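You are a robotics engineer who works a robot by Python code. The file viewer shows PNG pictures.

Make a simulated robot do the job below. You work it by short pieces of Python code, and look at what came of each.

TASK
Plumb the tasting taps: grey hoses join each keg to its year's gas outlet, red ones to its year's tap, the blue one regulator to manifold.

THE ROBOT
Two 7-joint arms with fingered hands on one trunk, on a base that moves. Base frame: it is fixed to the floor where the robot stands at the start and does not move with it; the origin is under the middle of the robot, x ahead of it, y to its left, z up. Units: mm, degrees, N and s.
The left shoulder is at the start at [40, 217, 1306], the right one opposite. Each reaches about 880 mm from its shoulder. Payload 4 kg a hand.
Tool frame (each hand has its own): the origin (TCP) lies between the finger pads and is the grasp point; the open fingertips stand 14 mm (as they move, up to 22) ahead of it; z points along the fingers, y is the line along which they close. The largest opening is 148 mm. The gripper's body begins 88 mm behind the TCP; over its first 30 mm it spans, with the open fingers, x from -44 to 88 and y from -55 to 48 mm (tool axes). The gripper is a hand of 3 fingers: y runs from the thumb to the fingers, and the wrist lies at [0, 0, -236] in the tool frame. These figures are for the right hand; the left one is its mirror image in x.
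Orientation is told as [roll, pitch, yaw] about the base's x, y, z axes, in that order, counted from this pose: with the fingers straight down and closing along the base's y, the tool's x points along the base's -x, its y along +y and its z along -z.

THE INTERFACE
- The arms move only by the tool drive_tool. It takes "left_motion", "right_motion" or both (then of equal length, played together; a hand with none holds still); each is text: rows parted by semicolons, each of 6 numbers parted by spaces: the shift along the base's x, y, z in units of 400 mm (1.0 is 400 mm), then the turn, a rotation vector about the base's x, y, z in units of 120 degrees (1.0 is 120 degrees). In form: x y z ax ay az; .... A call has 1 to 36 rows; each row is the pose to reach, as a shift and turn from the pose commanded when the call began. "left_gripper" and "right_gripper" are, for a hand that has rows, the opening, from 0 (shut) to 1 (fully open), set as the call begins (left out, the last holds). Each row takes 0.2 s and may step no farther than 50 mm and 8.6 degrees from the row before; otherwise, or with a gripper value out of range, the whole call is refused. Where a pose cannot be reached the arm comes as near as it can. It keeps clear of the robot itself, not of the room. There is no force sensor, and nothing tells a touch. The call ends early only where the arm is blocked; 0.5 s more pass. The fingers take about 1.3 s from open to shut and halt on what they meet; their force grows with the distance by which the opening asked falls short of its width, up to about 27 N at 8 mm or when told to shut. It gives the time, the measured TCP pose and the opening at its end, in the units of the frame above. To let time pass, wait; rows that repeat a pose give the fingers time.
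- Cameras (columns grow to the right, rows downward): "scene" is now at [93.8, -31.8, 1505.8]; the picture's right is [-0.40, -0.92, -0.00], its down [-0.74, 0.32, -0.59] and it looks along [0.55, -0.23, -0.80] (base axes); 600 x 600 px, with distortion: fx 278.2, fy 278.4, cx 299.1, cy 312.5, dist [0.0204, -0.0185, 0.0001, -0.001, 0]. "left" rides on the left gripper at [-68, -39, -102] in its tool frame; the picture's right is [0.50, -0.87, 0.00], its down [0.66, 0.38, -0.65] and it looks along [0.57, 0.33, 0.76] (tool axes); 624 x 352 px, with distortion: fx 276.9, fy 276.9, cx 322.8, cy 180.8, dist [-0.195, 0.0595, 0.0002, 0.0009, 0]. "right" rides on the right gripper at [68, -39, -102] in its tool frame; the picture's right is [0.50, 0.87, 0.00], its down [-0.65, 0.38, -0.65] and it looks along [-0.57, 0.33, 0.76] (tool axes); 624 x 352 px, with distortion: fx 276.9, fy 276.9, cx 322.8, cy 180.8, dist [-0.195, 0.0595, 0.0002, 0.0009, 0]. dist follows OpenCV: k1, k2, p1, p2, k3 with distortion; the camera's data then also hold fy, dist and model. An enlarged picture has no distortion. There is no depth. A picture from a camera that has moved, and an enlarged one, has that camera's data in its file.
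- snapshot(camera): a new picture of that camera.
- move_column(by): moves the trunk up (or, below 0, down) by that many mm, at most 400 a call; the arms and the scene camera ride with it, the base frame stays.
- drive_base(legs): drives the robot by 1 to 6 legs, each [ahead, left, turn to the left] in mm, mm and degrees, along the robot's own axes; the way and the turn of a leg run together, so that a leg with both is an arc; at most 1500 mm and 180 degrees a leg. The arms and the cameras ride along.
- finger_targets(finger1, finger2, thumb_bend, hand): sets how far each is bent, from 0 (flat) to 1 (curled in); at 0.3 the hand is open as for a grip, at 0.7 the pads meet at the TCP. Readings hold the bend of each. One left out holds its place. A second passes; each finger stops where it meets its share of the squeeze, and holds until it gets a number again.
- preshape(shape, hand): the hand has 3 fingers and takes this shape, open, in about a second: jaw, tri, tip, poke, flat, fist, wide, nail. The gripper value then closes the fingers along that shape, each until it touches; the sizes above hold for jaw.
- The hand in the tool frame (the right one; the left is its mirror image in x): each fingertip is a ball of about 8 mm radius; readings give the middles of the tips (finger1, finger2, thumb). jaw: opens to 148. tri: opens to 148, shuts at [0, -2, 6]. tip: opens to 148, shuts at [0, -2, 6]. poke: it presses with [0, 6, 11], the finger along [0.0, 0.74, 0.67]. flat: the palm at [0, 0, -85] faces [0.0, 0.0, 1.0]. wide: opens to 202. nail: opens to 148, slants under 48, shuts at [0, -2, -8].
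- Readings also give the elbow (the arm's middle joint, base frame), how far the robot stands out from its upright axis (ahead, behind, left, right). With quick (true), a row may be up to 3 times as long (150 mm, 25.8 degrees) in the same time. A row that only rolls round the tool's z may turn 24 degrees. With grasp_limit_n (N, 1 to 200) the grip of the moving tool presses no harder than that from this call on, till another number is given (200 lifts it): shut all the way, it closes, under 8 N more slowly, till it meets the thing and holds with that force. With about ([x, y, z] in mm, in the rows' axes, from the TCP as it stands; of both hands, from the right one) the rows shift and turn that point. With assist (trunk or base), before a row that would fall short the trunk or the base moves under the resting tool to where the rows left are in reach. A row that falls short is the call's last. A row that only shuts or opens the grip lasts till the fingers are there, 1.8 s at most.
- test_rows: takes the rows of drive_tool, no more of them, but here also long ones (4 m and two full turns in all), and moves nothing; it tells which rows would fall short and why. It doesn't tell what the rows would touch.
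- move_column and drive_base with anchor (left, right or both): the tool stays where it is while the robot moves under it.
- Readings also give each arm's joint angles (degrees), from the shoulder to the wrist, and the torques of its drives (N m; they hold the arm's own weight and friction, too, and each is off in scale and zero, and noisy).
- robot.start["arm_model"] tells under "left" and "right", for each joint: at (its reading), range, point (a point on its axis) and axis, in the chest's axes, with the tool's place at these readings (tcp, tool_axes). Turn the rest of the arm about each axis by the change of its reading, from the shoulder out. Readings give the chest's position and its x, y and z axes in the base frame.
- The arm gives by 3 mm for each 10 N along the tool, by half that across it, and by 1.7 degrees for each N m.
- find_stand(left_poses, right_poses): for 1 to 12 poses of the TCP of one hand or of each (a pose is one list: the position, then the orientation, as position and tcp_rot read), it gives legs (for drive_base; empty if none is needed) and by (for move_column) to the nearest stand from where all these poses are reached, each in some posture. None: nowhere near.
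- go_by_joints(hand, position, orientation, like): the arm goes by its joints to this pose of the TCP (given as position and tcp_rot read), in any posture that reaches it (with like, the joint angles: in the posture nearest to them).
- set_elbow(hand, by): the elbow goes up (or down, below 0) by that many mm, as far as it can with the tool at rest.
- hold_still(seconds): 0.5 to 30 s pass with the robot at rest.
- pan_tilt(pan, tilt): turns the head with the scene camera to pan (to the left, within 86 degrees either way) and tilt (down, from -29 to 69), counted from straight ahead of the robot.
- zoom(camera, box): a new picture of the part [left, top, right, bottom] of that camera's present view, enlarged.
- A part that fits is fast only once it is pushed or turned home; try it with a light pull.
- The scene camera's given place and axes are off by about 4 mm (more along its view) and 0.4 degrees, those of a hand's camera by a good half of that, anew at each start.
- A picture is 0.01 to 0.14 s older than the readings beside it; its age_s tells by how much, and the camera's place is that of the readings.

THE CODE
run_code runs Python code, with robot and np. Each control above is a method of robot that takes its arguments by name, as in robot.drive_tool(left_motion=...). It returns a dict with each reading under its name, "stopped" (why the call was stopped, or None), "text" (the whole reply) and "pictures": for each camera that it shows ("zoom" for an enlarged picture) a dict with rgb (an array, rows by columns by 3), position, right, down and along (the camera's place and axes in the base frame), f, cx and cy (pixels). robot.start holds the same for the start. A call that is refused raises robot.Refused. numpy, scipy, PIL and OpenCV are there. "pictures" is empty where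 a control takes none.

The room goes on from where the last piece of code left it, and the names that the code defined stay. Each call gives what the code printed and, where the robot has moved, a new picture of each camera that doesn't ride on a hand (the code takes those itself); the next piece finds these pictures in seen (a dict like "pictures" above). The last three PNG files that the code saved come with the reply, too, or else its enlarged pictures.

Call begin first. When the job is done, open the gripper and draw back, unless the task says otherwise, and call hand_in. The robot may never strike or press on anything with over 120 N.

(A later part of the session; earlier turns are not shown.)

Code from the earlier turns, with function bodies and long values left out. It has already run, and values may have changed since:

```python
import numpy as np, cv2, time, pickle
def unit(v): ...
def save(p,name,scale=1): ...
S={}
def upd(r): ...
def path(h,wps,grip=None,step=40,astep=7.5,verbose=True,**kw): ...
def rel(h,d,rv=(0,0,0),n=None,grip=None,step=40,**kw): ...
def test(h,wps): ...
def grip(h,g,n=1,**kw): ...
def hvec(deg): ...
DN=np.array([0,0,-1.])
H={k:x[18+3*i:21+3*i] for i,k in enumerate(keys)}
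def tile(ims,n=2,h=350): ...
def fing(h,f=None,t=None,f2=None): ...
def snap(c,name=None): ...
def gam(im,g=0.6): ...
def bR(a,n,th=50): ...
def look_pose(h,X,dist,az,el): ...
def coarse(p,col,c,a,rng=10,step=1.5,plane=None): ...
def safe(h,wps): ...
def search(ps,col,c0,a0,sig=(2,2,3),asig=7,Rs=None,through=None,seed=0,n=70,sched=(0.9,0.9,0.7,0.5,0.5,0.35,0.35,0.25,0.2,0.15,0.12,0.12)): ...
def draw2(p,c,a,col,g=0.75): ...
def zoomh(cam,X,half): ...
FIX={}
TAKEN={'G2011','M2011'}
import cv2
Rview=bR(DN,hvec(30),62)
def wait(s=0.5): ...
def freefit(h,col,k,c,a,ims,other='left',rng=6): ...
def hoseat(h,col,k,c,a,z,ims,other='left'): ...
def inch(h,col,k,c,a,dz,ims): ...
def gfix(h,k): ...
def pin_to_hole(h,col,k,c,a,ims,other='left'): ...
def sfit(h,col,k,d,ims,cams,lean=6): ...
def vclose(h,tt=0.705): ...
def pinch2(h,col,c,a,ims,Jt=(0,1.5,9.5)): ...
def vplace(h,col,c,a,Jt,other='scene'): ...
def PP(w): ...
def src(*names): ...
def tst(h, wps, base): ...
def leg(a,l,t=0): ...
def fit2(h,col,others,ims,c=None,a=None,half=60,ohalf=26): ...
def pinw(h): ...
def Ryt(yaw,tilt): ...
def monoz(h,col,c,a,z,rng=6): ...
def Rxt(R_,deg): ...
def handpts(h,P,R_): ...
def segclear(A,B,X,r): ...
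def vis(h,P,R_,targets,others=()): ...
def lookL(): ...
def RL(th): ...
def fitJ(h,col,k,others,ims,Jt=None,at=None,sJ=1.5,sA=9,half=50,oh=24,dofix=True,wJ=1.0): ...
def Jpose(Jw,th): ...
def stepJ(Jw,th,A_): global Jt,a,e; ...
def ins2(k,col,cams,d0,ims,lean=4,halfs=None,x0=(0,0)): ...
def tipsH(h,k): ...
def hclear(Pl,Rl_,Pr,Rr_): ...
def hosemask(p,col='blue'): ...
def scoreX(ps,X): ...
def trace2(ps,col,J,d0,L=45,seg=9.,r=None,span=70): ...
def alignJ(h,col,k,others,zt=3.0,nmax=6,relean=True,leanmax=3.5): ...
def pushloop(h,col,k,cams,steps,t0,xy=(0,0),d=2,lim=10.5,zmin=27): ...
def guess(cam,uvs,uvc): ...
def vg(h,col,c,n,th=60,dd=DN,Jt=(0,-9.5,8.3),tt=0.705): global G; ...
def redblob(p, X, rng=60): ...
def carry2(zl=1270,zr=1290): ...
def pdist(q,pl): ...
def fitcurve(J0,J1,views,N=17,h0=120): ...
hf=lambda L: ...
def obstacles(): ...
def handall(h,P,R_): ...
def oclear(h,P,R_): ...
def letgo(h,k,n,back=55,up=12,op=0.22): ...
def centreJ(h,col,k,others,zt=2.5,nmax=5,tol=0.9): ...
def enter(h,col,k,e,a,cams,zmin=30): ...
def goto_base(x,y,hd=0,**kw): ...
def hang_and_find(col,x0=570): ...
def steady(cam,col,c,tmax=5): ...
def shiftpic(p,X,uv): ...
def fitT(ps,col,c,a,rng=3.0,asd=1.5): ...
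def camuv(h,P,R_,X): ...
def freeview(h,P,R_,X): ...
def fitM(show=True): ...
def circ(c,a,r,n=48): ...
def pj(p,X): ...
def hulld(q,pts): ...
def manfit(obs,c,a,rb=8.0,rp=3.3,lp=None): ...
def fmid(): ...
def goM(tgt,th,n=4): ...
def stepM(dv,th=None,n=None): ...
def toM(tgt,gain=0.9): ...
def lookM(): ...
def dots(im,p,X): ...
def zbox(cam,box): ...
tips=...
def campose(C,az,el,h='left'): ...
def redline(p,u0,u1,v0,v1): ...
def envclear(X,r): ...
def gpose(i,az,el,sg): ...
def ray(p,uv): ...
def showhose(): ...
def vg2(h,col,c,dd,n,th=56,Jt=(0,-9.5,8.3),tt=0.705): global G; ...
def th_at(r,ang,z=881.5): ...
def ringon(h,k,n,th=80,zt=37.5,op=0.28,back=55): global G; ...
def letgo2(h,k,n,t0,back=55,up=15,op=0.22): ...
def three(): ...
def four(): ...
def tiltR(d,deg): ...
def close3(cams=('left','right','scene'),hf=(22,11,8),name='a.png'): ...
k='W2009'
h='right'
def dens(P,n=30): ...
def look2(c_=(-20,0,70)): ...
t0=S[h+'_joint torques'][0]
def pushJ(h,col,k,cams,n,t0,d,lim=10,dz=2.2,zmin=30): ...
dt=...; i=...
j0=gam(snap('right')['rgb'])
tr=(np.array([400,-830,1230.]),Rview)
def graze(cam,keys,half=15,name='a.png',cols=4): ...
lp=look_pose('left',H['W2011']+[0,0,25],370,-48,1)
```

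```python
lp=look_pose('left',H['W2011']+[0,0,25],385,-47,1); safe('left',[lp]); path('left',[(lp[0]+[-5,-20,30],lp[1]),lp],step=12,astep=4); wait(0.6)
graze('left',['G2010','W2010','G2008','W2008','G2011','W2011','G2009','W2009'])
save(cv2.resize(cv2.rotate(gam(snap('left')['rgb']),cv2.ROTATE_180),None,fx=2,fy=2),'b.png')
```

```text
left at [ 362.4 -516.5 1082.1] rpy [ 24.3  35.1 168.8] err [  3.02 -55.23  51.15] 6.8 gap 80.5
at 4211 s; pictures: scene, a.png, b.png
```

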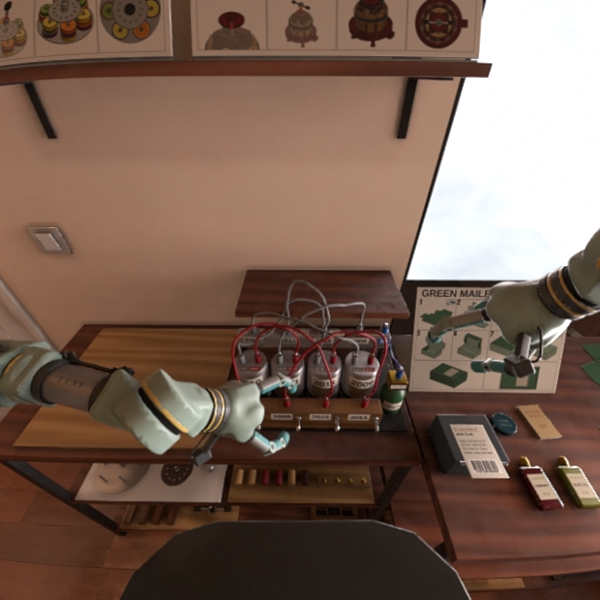

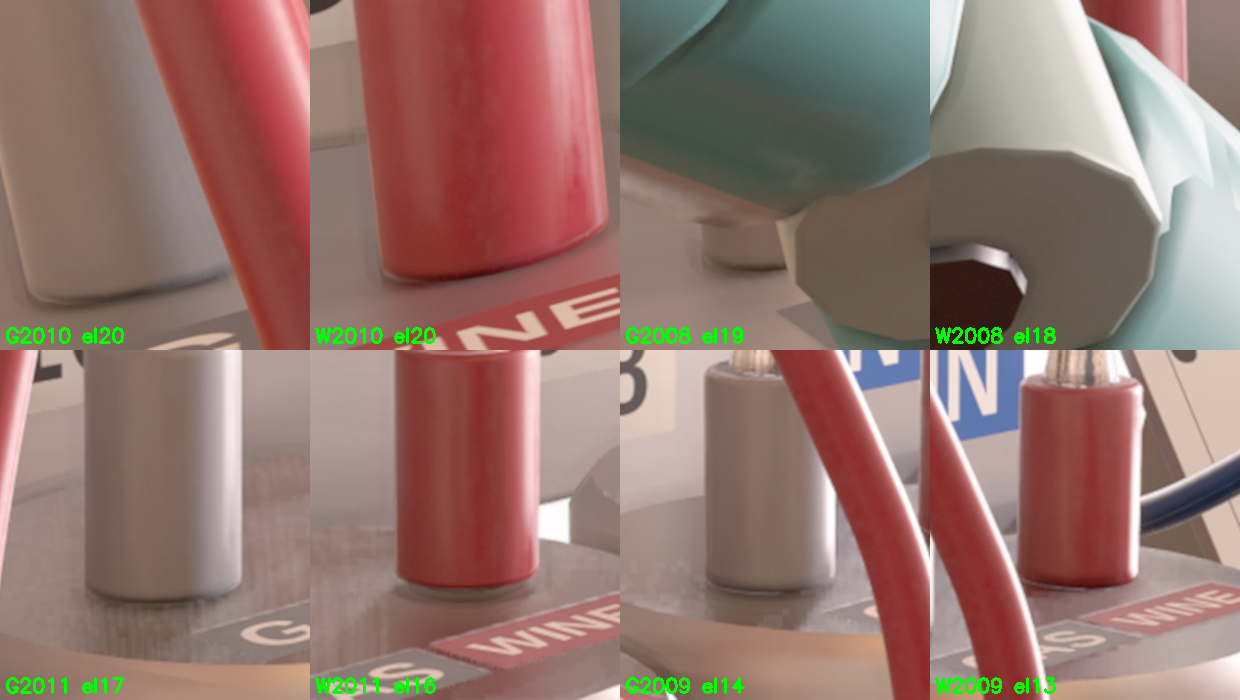

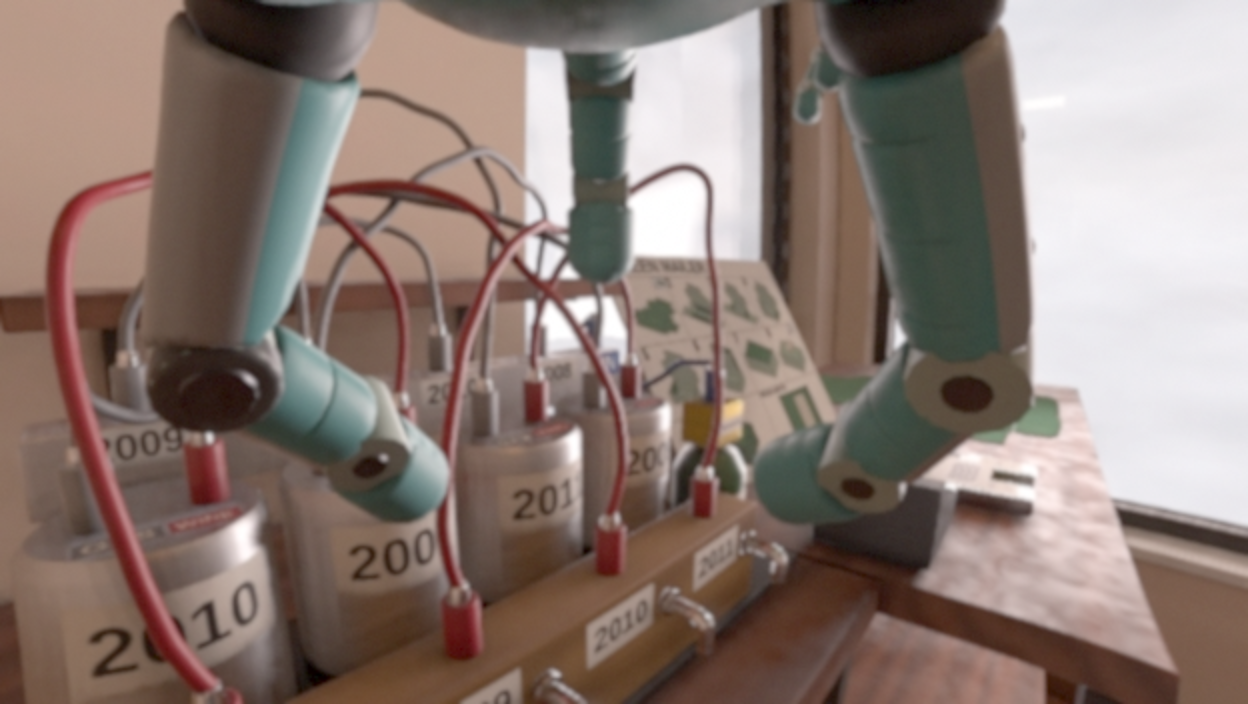

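```python
print({kk:(v if not isinstance(v,str) else v[:600]) for kk,v in S.items() if kk not in ('pictures',) and 'right' not in kk})
print(test('left',[lp]))
```

```text
{'stopped': None, 't': 4211.5, 'left_position': [362.6, -516.0, 1082.1], 'left_tcp_rot': [24.3, 35.1, 168.8], 'left_finger_gap': 80.5, 'left_shape': 'jaw', 'left_bend': [0.48, 0.48, 0.49], 'left_fingertips': [[-42.2, 24.2, 5.5], [41.7, 24.4, 5.7], [0.4, -47.9, 6.9]], 'left_joint angles': [80.3, 41.3, -99.4, 144.4, 57.1, -76.8, 26.6], 'left_joint torques': [12.96, 0.58, 5.61, 4.18, -0.27, 0.42, 0.23], 'left_elbow': [297.6, -120.8, 1284.4], 'trunk travel left (down, up)': [-508.0, -3.0], 'robot x, y, heading': [-35.9, -554.4, -0.4], 'stands out': [491.0, 276.0, 502.0, 623.0], 'chest position': [-29.6, -555.4, 1335.4], 'chest axes': [[1.0, -0.0055, -0.0036], [0.0055, 1.0, 0.0008], [0.0035, -0.0008, 1.0]], 'head pan, tilt': [-0.1, 40.0], 'arm_model': {'left': {'at': [116.23, 10.49, -86.99, 86.22, -107.06, 122.63, -54.0], 'range': [[-66.0, 170.0], [-23.0, 147.0], [-147.0, 147.0], [2.0, 144.0], [-164.0, 164.0], [-164.0, 164.0], [-172.0, 172.0]], 'point': [[35.4, 148.5, 0.7], [35.4, 218.7, 0.6], [131.8, 238.7, 48.5], [361.1, 255.9, 164.3], [404.8, 177.3, 191.2], [442.0, -5.4, 221.0], [442.3, -5.6, 166.0]], 'axis': [[0.0, -1.0, 0.0016], [-0.4452, 0.0014, 0.8954], [-0.8805, -0.1827, -0.4374], [0.4531, -0.0531, -0.8899], [-0.1971, 0.9676, -0.1581], [0.506, 0.7019, 0.5013], [-0.0061, 0.0028, 1.0]], 'slides': [False, False, False, False, False, False, False], 'tcp': [443.5, -6.1, -14.6], 'tool_axes': [[-1.0, 0.0001, -0.0061], [0.0001, 1.0, -0.0028], [0.0061, -0.0028, -1.0]]}, 'right': {'at': [1.9, 130.1, 9.51, 124.51, -77.42, 90.98, 95.47], 'range': [[-66.0, 170.0], [-23.0, 147.0], [-147.0, 147.0], [2.0, 144.0],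 [-164.0, 164.0], [-164.0, 164.0], [-172.0, 172.0]], 'point': [[35.4, -144.3, 1.2], [35.4, -214.5, 1.3], [32.8, -298.2, 72.0], [56.2, -490.2, 241.7], [145.4, -461.1, 239.9], [300.6, -362.7, 196.1], [301.0, -362.8, 141.1]], 'axis': [[0.0, -1.0, 0.0016], [-0.9993, -0.0001, -0.0367], [-0.0237, -0.7639, 0.6449], [-0.1929, 0.6364, 0.7468], [0.8218, 0.5207, -0.2315], [-0.0785, 0.8614, -0.5018], [0.0079, -0.0012, -1.0]], 'slides': [False, False, False, False, False, False, False], 'tcp': [302.4, -363.0, -39.5], 'tool_axes': [[-1.0, 0.0001, -0.0079], [0.0001, 1.0, -0.0012], [0.0079, -0.0012, -1.0]]}}, 'text': 't: 4211.5\nleft_position: [362.6, -516.0, 1082.1]\nleft_tcp_rot: [24.3, 35.1, 168.8]\nleft_finger_gap: 80.5\nleft_shape: jaw\nleft_bend: [0.48, 0.48, 0.49]\nleft_fingertips: [[-42.2, 24.2, 5.5], [41.7, 24.4, 5.7], [0.4, -47.9, 6.9]]\nleft_joint angles: [80.3, 41.3, -99.4, 144.4, 57.1, -76.8, 26.6]\nleft_joint torques: [12.96, 0.58, 5.61, 4.18, -0.27, 0.42, 0.23]\nleft_elbow: [297.6, -120.8, 1284.4]\nright_position: [397.4, -830.4, 1230.8]\nright_tcp_rot: [28.2, -0.1, -59.9]\nright_finger_gap: 73.8\nright_shape: jaw\nright_bend: [0.5, 0.5, 0.5]\nright_fingertips: [[38.6, 21.9, 6.2], [-38.7, 22.1, 6.5], [0.1, ', "left joints allow a turn about the tool's z of": [240.0, -160.0], 'left hand out of reach, approached as far as the arm can': 'row 4 (row 4: joint 4 at its end (1 is at the shoulder); short by 12.0 mm and 2.0 degrees)'}
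every row is in reach
left fingertips at the last pose, as now bent (base frame): [[320.0, -483.0, 1010.0], [383.0, -490.0, 1065.0], [381.0, -426.0, 1011.0]]
at 4211 s; pictures: scene
```

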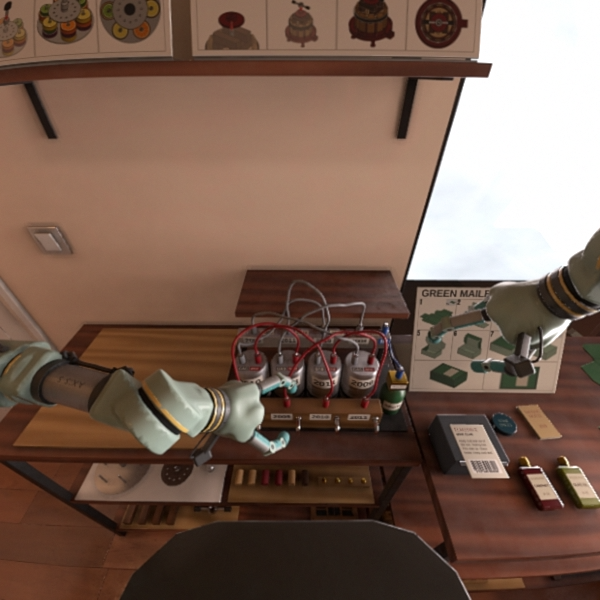

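```python
r=upd(robot.pan_tilt(pan=-85,tilt=55)); a1=gam(snap('scene')['rgb']); r=upd(robot.pan_tilt(pan=85,tilt=55)); a2=gam(snap('scene')['rgb']); upd(robot.pan_tilt(pan=0,tilt=40))
save(np.hstack([a2,a1]),'a.png')
```

```text
at 4218 s; pictures: scene, a.png
```

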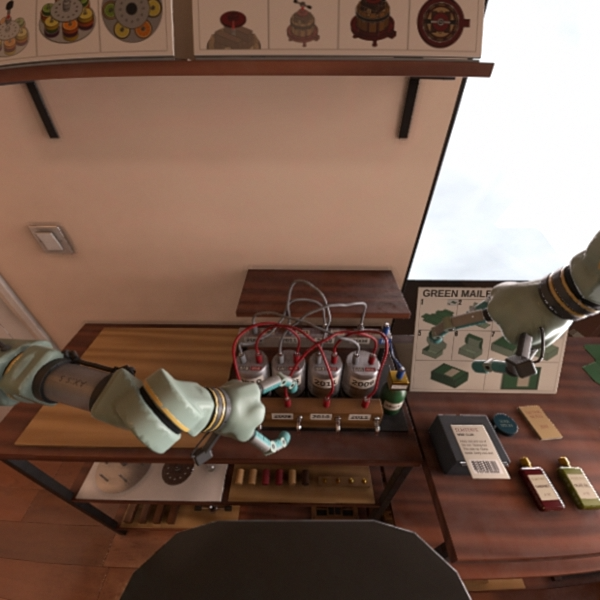

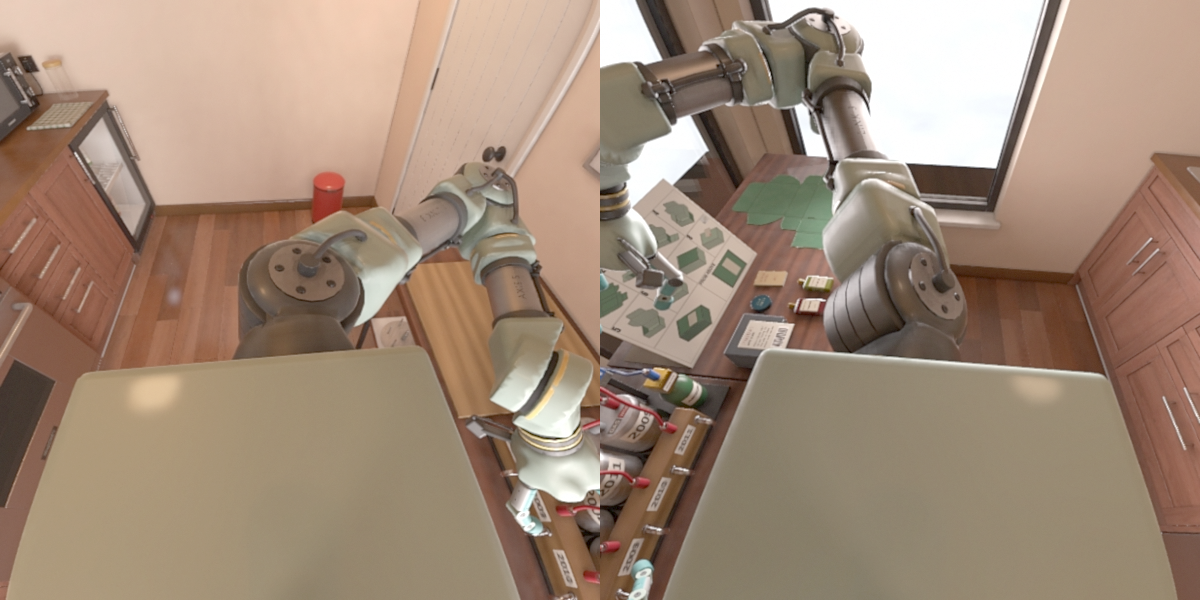

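```python
goto_base(-205,-560,0)
def goview(cam,X,dist,az,el,g=0.6):
    lp=look_pose(cam,X,dist,az,el); print(lp[0].round(0)); safe(cam,[lp]); path(cam,[lp],grip=g,step=15,astep=4); wait(0.6)
goview('left',H['W2008']+[0,20,18],340,-25,1)
graze('left',['G2010','W2010','G2008','W2008','G2011','W2011','G2009','W2009'])
save(cv2.resize(cv2.rotate(gam(snap('left')['rgb']),cv2.ROTATE_180),None,fx=2,fy=2),'b.png')
```

```text
base [-205.4, -562.7, 0.0] None
[ 345. -445. 1023.]
left at [ 348.7 -443.3 1025.6] rpy [  29.1   40.  -164.2] err [4.14 2.06 2.4 ] 0.2 gap 89.5
at 4224 s; pictures: scene, a.png, b.png
```

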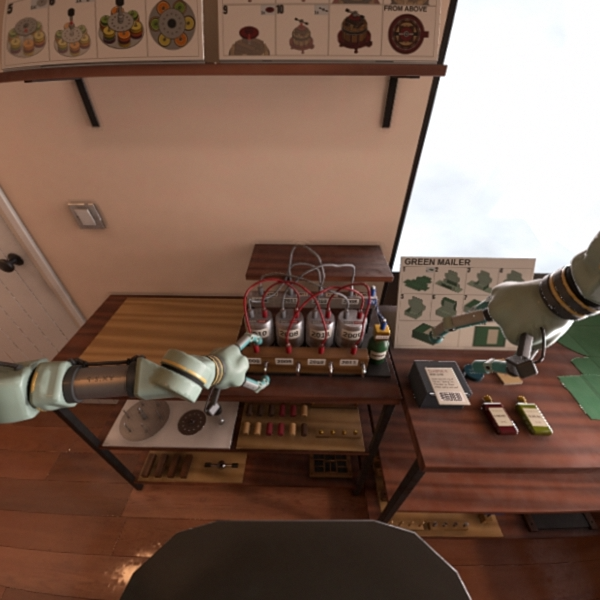

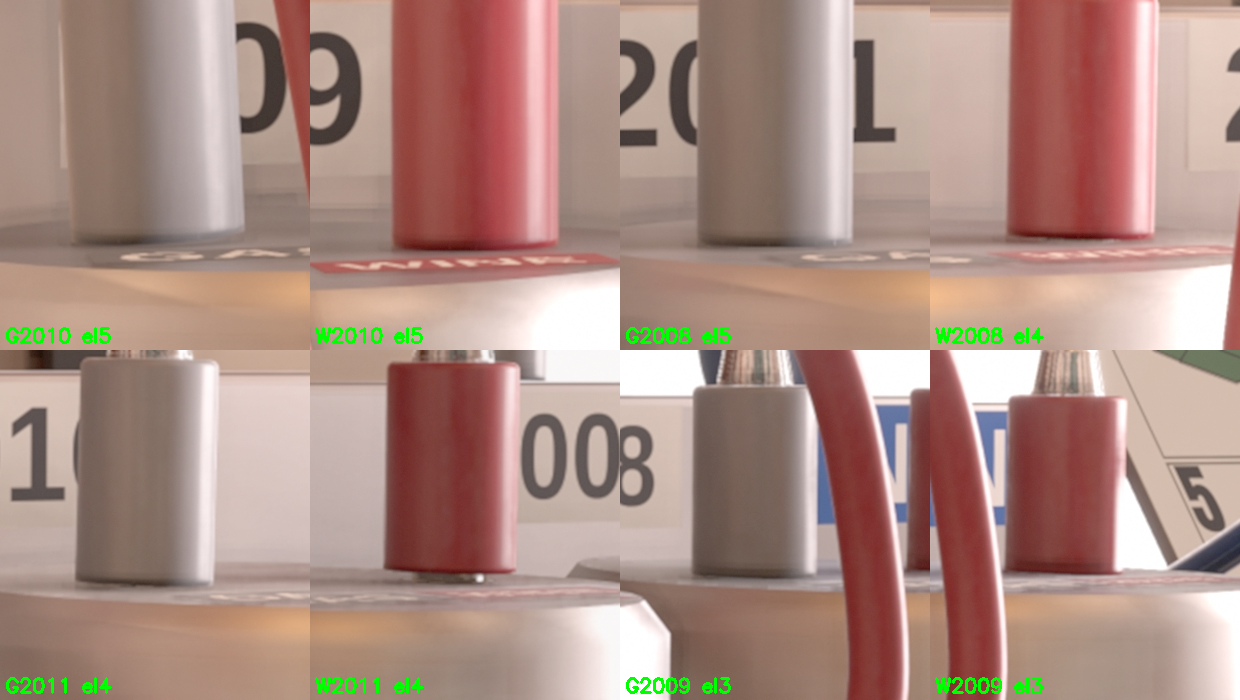

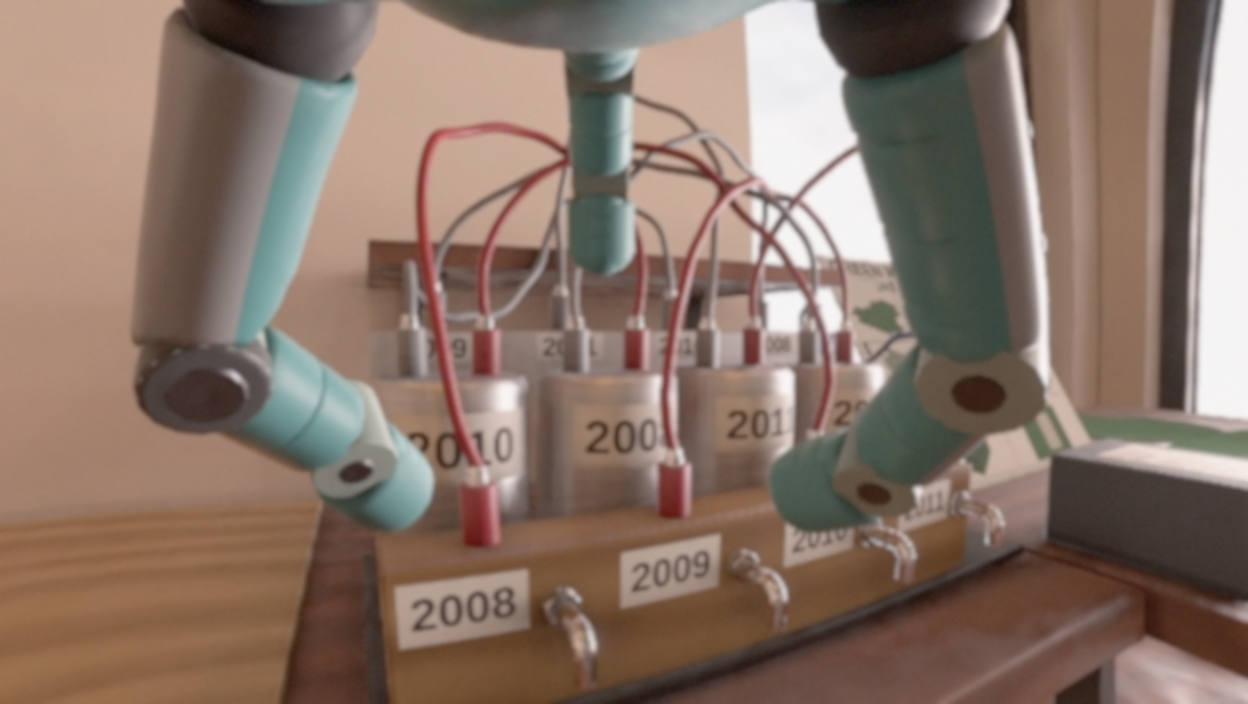

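```python
goview('left',H['M2011']+[0,-20,18],420,-15,1)
graze('left',['M2009','M2011','M2010','M2008','MIN'],half=13,cols=3)
save(cv2.resize(cv2.rotate(gam(snap('left')['rgb']),cv2.ROTATE_180),None,fx=2,fy=2),'b.png'); print(H)
```

```text
[ 335. -481. 1050.]
left at [ 332.2 -482.4 1050. ] rpy [  29.2   40.8 -153.9] err [-3.18 -1.33  0.36] 0.6 gap 89.7
{'M2009': array([ 619.28, -442.39, 1033.88]), 'M2011': array([ 617.3 , -536.61, 1033.63]), 'M2010': array([ 615.17, -630.84, 1033.64]), 'M2008': array([ 613.12, -724.97, 1033.57]), 'MIN': array([ 611.61, -793.11, 1033.6 ]), 'G2010': array([ 539.5 , -420.59, 1008.75]), 'W2010': array([ 538.65, -460.67, 1008.63]), 'G2008': array([ 537.47, -514.8 , 1008.71]), 'W2008': array([ 536.59, -554.9 , 1008.58]), 'G2011': array([ 535.42, -609.03, 1008.6 ]), 'W2011': array([ 534.56, -649.13, 1008.55]), 'G2009': array([ 533.39, -703.26, 1008.64]), 'W2009': array([ 532.51, -743.31, 1008.5 ]), 'T2008': array([ 457.83, -438.86,  943.6 ]), 'T2009': array([ 455.83, -533.02,  943.49]), 'T2010': array([ 453.83, -627.19,  943.41]), 'T2011': array([ 451.85, -721.36,  943.28]), 'REG': array([ 495.14, -805.59, 1000.31])}
at 4226 s; pictures: scene, a.png, b.png
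```

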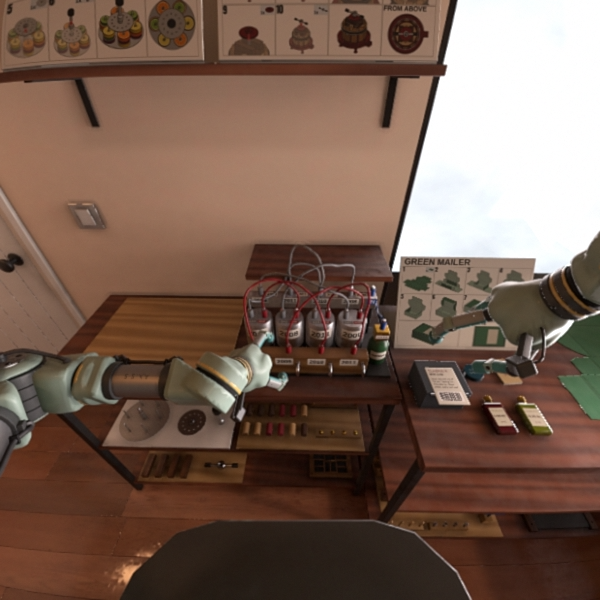

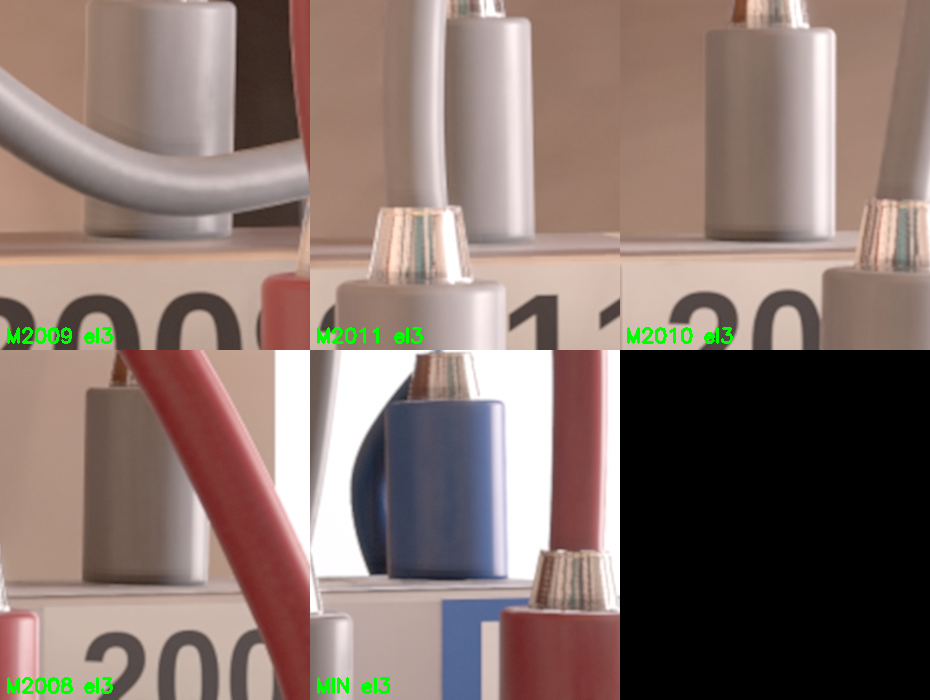

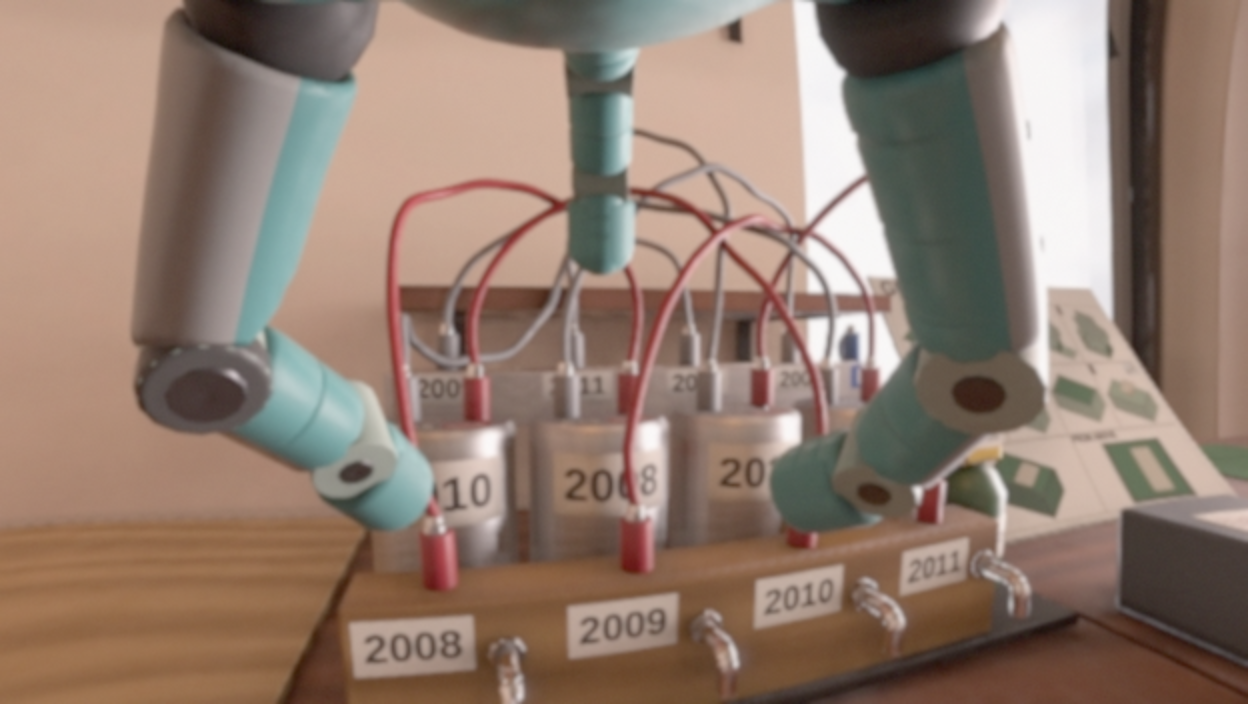

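```python
goview('left',H['T2009']+[0,-50,20],310,-25,1,g=0.7)
graze('left',['T2008','T2009','T2010','T2011'],half=16,cols=4)
goview('left',H['REG']+[0,0,18],400,-38,1,g=0.7)
graze('left',['REG','W2009','G2009','W2011','G2011','W2008','G2008','W2010'],half=13,cols=4,name='b.png')
```

```text
[ 291. -506.  960.]
left at [ 292.8 -506.6  960. ] rpy [  29.3   40.  -163.6] err [ 1.81 -0.45  0.42] 0.5 gap 103.6
[ 281. -638. 1016.]
left at [ 280.8 -634.2 1017. ] rpy [  29.5   40.  -177. ] err [-0.11  4.01  1.03] 0.3 gap 103.6
at 4232 s; pictures: scene, a.png, b.png
```

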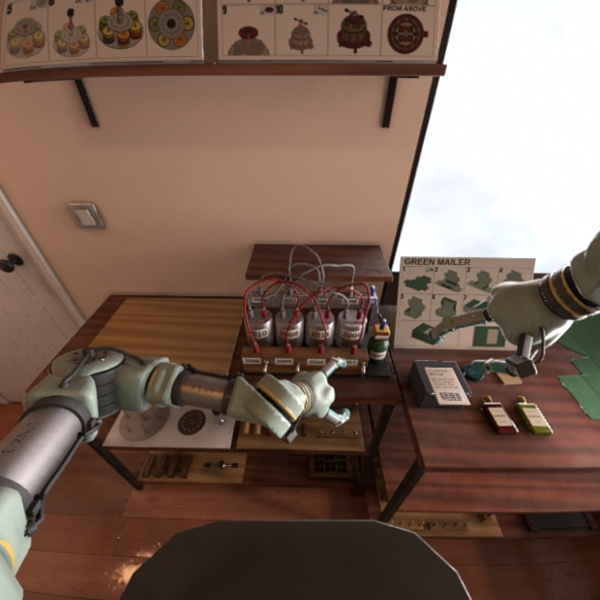

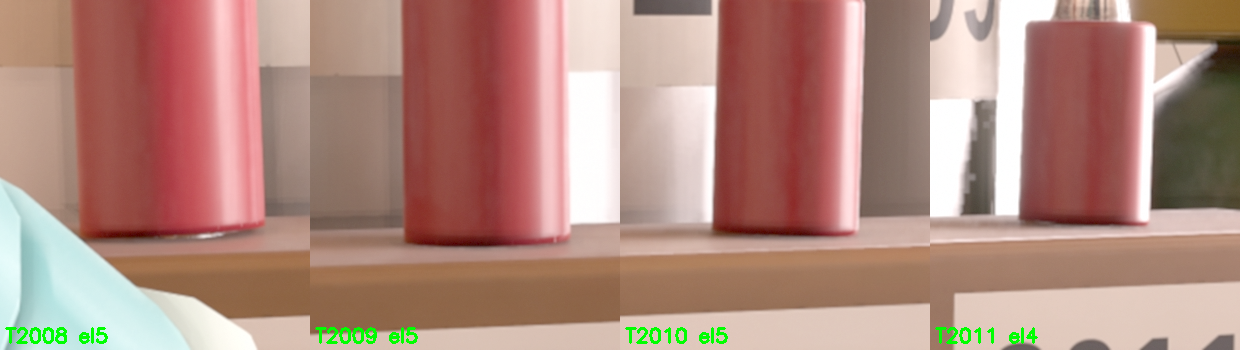

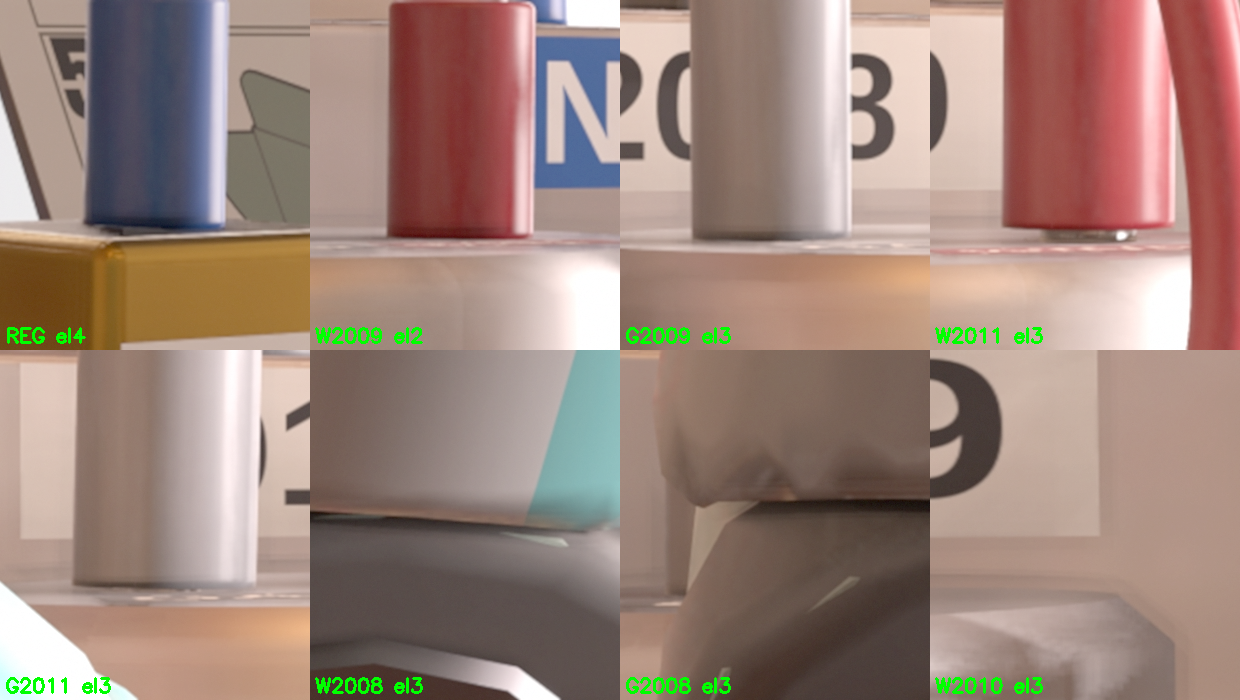

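```python
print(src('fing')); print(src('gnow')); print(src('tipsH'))
goview('left',H['W2011']+[0,0,32],385,-48,3,g=0.7)
k='W2011'; h='right'; nn=22; Rq=bR(DN,hvec(nn),32); G=np.array([0,4.5,6.])
def notchpose(back,z): return (H[k]-back*hvec(nn)+[0,0,z]-Rq@G,Rq)
wp=[notchpose(170,70),notchpose(110,48),notchpose(8,42)]; print(test('right',wp))
path('right',wp[:1],grip=0.1,step=20); fing('right',0.685,0.665); print(tips('right'))
save(cv2.resize(cv2.rotate(gam(snap('left')['rgb']),cv2.ROTATE_180),None,fx=2,fy=2),'b.png'); save(cv2.resize(gam(snap('right')['rgb']),None,fx=1.5,fy=1.5),'a.png'); save(gam(zoomh('scene',H[k]+[-50,0,40],110)['rgb']),'c.png')
```

```text
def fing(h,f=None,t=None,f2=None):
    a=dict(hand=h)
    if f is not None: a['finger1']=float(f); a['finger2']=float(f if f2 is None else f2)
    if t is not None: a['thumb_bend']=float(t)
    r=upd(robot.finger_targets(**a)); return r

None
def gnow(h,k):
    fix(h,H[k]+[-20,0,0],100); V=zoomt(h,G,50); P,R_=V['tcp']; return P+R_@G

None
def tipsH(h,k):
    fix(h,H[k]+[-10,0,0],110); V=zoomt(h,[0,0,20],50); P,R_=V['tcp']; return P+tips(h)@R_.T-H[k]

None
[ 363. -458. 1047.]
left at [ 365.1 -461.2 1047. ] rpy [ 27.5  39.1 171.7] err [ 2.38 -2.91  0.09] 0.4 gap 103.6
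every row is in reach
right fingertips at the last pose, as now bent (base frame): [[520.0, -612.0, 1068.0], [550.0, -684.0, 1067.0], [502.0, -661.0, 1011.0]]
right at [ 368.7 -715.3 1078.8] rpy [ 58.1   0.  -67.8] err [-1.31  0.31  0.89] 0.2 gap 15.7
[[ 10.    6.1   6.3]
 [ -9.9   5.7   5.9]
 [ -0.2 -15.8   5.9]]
at 4241 s; pictures: scene, b.png, a.png, c.png
```

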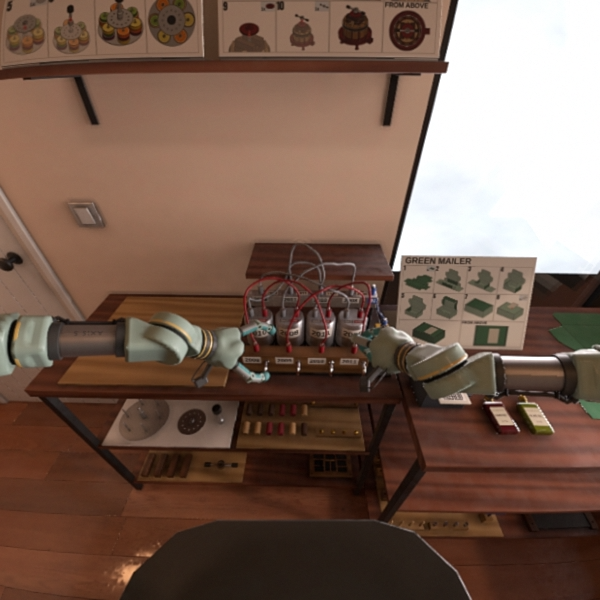

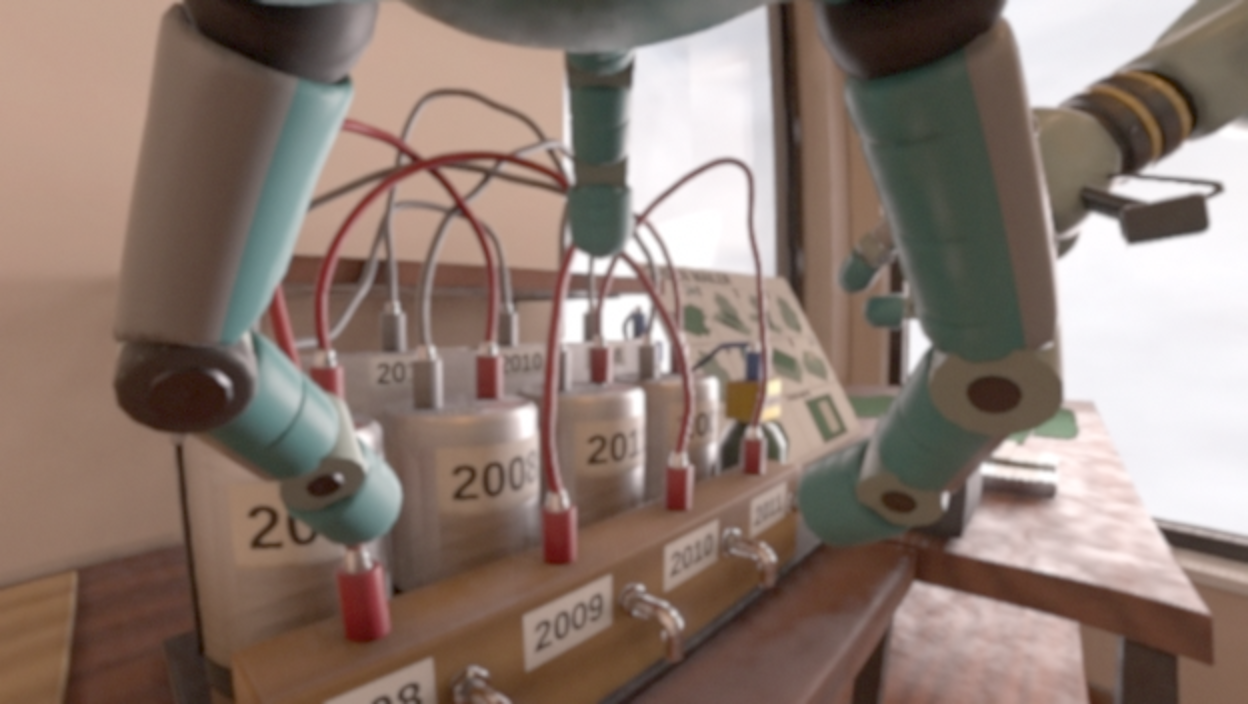

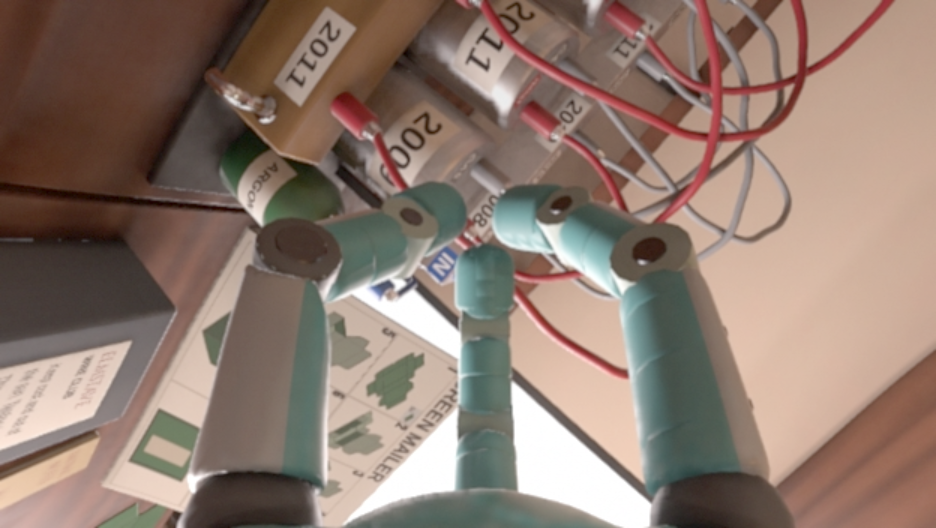

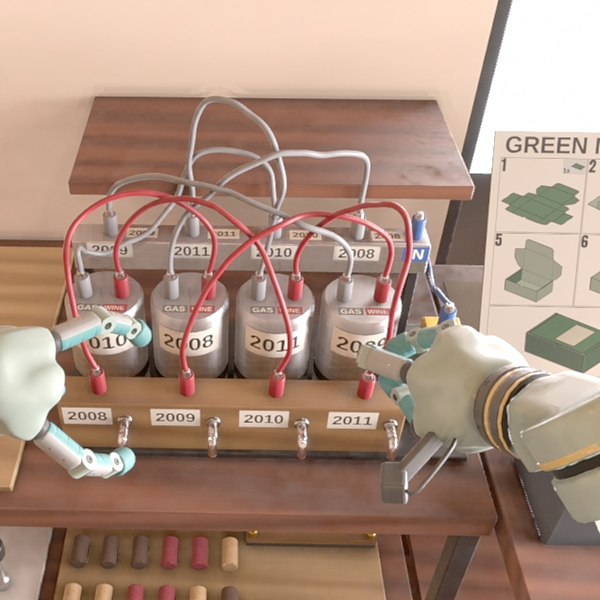

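```python
fing('right',0.692,0.68); print(tips('right').ravel())
FIX.clear()
path('right',[notchpose(110,48),notchpose(40,45)],step=8); wait(0.6)
def plugnow(h,k,col='red',gap=0.0):
    c0=H[k]+[0,0,13+gap]; V=zoomh(h,c0+[0,0,10],45); c1=coarse(V,col,c0,DN,6,1.0); c1,a1,sc=search([V],col,c1,DN,sig=(1.5,1.5,1.5),asig=0.3)
    dv=unit(c1-V['position']); t=(c0-c1)@dv; c2=c1+t*dv; P,R_=V['tcp']; T=P+tips(h)@R_.T-(c2-[0,0,13+gap]); n_=hvec(nn); l_=hvec(nn+90)
    print('fit',(c1-c0).round(1),(c2-c0).round(1),sc,'tips(n,l,z)',np.c_[T@n_,T@l_,T[:,2]].round(1).tolist(),'tq',S[h+'_joint torques'][:4])
    return np.c_[T@n_,T@l_,T[:,2]],draw2(V,c1,a1,col)
def side(cam,k,half=26): return cv2.rotate(gam(zoomh(cam,H[k]+[0,0,22],half)['rgb']),cv2.ROTATE_180)
T,im=plugnow(h,k,gap=1.2); save(tile([im,side('left',k,40)]),'a.png'); save(gam(zoomh('scene',H[k]+[-30,0,40],80)['rgb']),'c.png')
```

```text
[  9.8   5.4   5.5  -9.4   5.    6.8  -0.2 -12.1   6.3]
right at [ 490.4 -667.3 1051.2] rpy [ 57.8   0.2 -68.1] err [-0.14 -0.38 -1.71] 0.3 gap 3.4
fit [ 0.1  0.7 -2.3] [-0.6  0.7 -2.1] [30.1] tips(n,l,z) [[-39.3, 8.8, 47.5], [-38.4, -10.4, 46.4], [-47.9, -1.1, 32.3]] tq [19.18, 0.86, 6.73, 1.68]
at 4246 s; pictures: scene, a.png, c.png
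```

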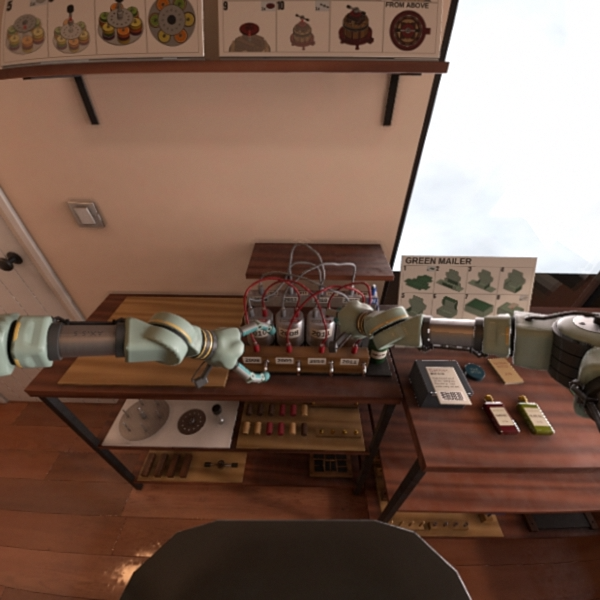

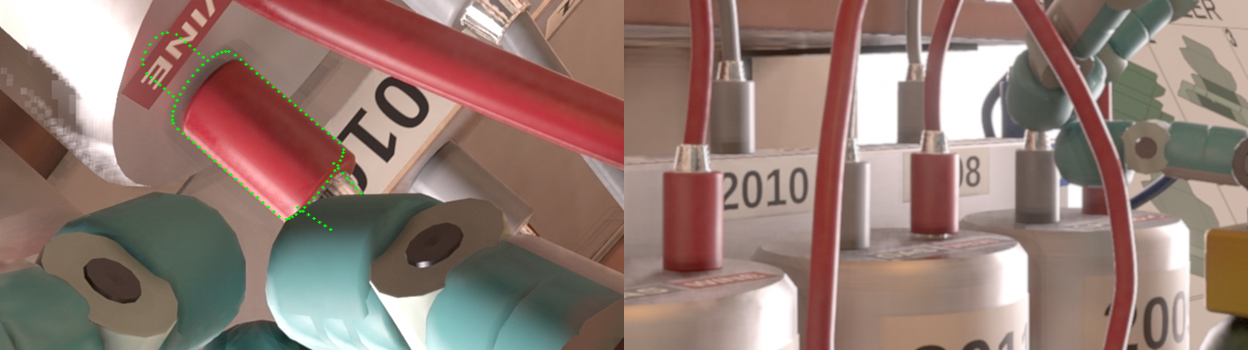

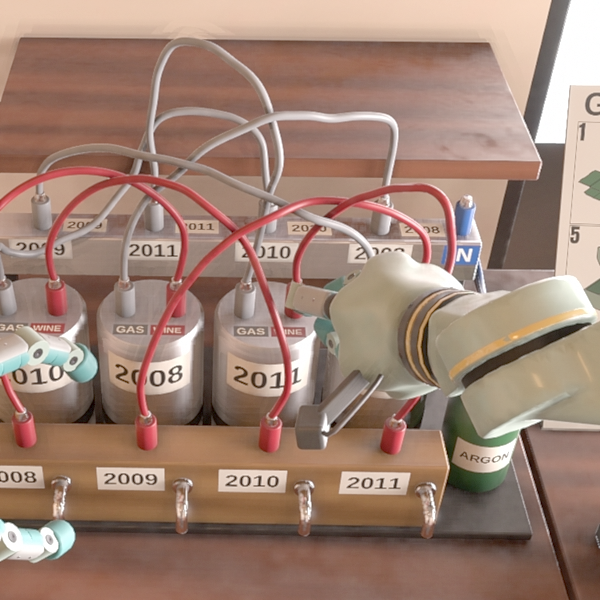

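```python
fing('right',None,0.672); Rq=bR(DN,hvec(nn),38); G=np.array([0,5.2,6.])
p,R_=notchpose(18,44); path('right',[(p+0.8*hvec(nn+90),R_)],step=5,astep=3); wait(0.6)
T,im=plugnow(h,k,gap=1.2); save(tile([im,side('left',k,40)]),'a.png'); save(gam(zoomh('scene',H[k]+[-30,0,40],80)['rgb']),'c.png')
```

```text
right at [ 509.9 -656.  1052.2] rpy [ 52.3   0.1 -68. ] err [-0.32  2.1   0.06] 0.3 gap 5.1
fit [-0.2 -0.4  0.9] [ 0.2 -0.5  0.7] [24.9] tips(n,l,z) [[-16.7, 11.8, 44.3], [-16.0, -7.4, 43.2], [-27.8, 1.9, 29.0]] tq [20.3, 0.63, 6.3, 0.98]
at 4250 s; pictures: scene, a.png, c.png
```

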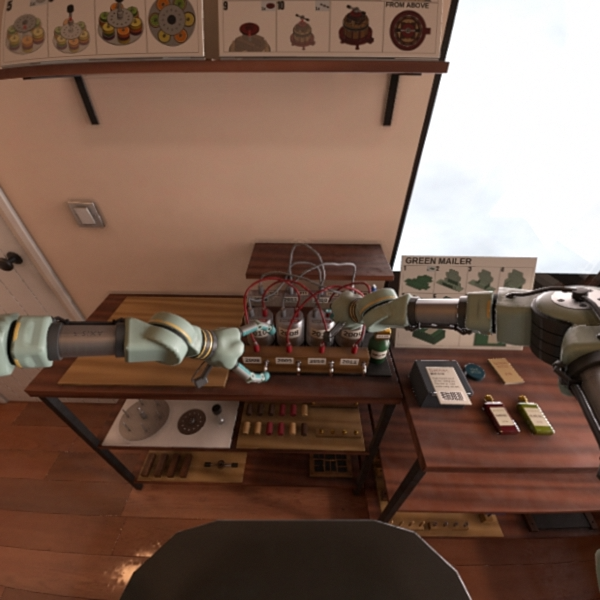

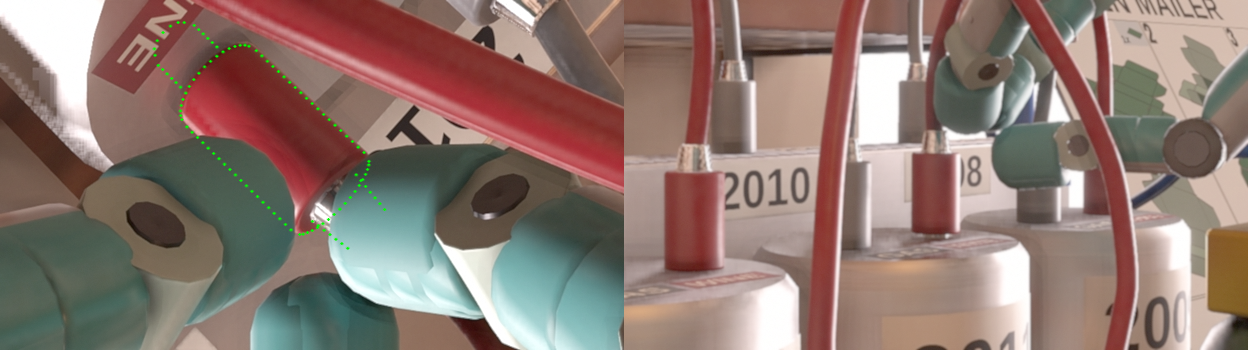

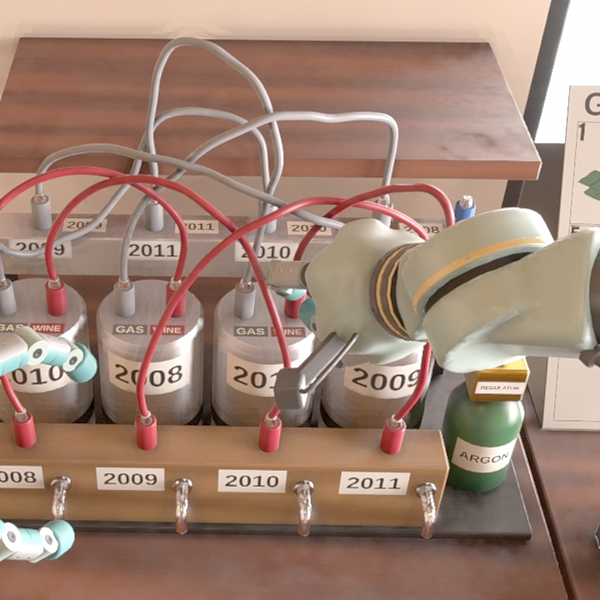

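```python
rel(h,8*hvec(nn)-1.8*hvec(nn+90)+[0,0,-1.5],n=4); wait(0.6); t0=S[h+'_joint torques'][0]
T,im=plugnow(h,k,gap=1.2); o=[im,side('left',k,26)]
rel(h,[0,0,-5],n=4); wait(0.6); T,im=plugnow(h,k,gap=1.2); o+=[im,side('left',k,26)]; save(tile(o),'a.png')
```

```text
fit [-0.5 -0.4  0.2] [-0.  -0.4  0. ] [23.4] tips(n,l,z) [[-9.5, 9.0, 42.5], [-9.6, -9.4, 42.5], [-20.6, -0.9, 27.2]] tq [20.35, 0.72, 6.62, 0.49]
fit [ 1.3 -0.3 -0.2] [ 0.1 -0.1  0.2] [14.0] tips(n,l,z) [[-10.6, 8.4, 37.6], [-10.7, -10.0, 37.6], [-21.7, -1.5, 22.3]] tq [20.4, 1.1, 6.27, 0.71]
at 4254 s; pictures: scene, a.png
```

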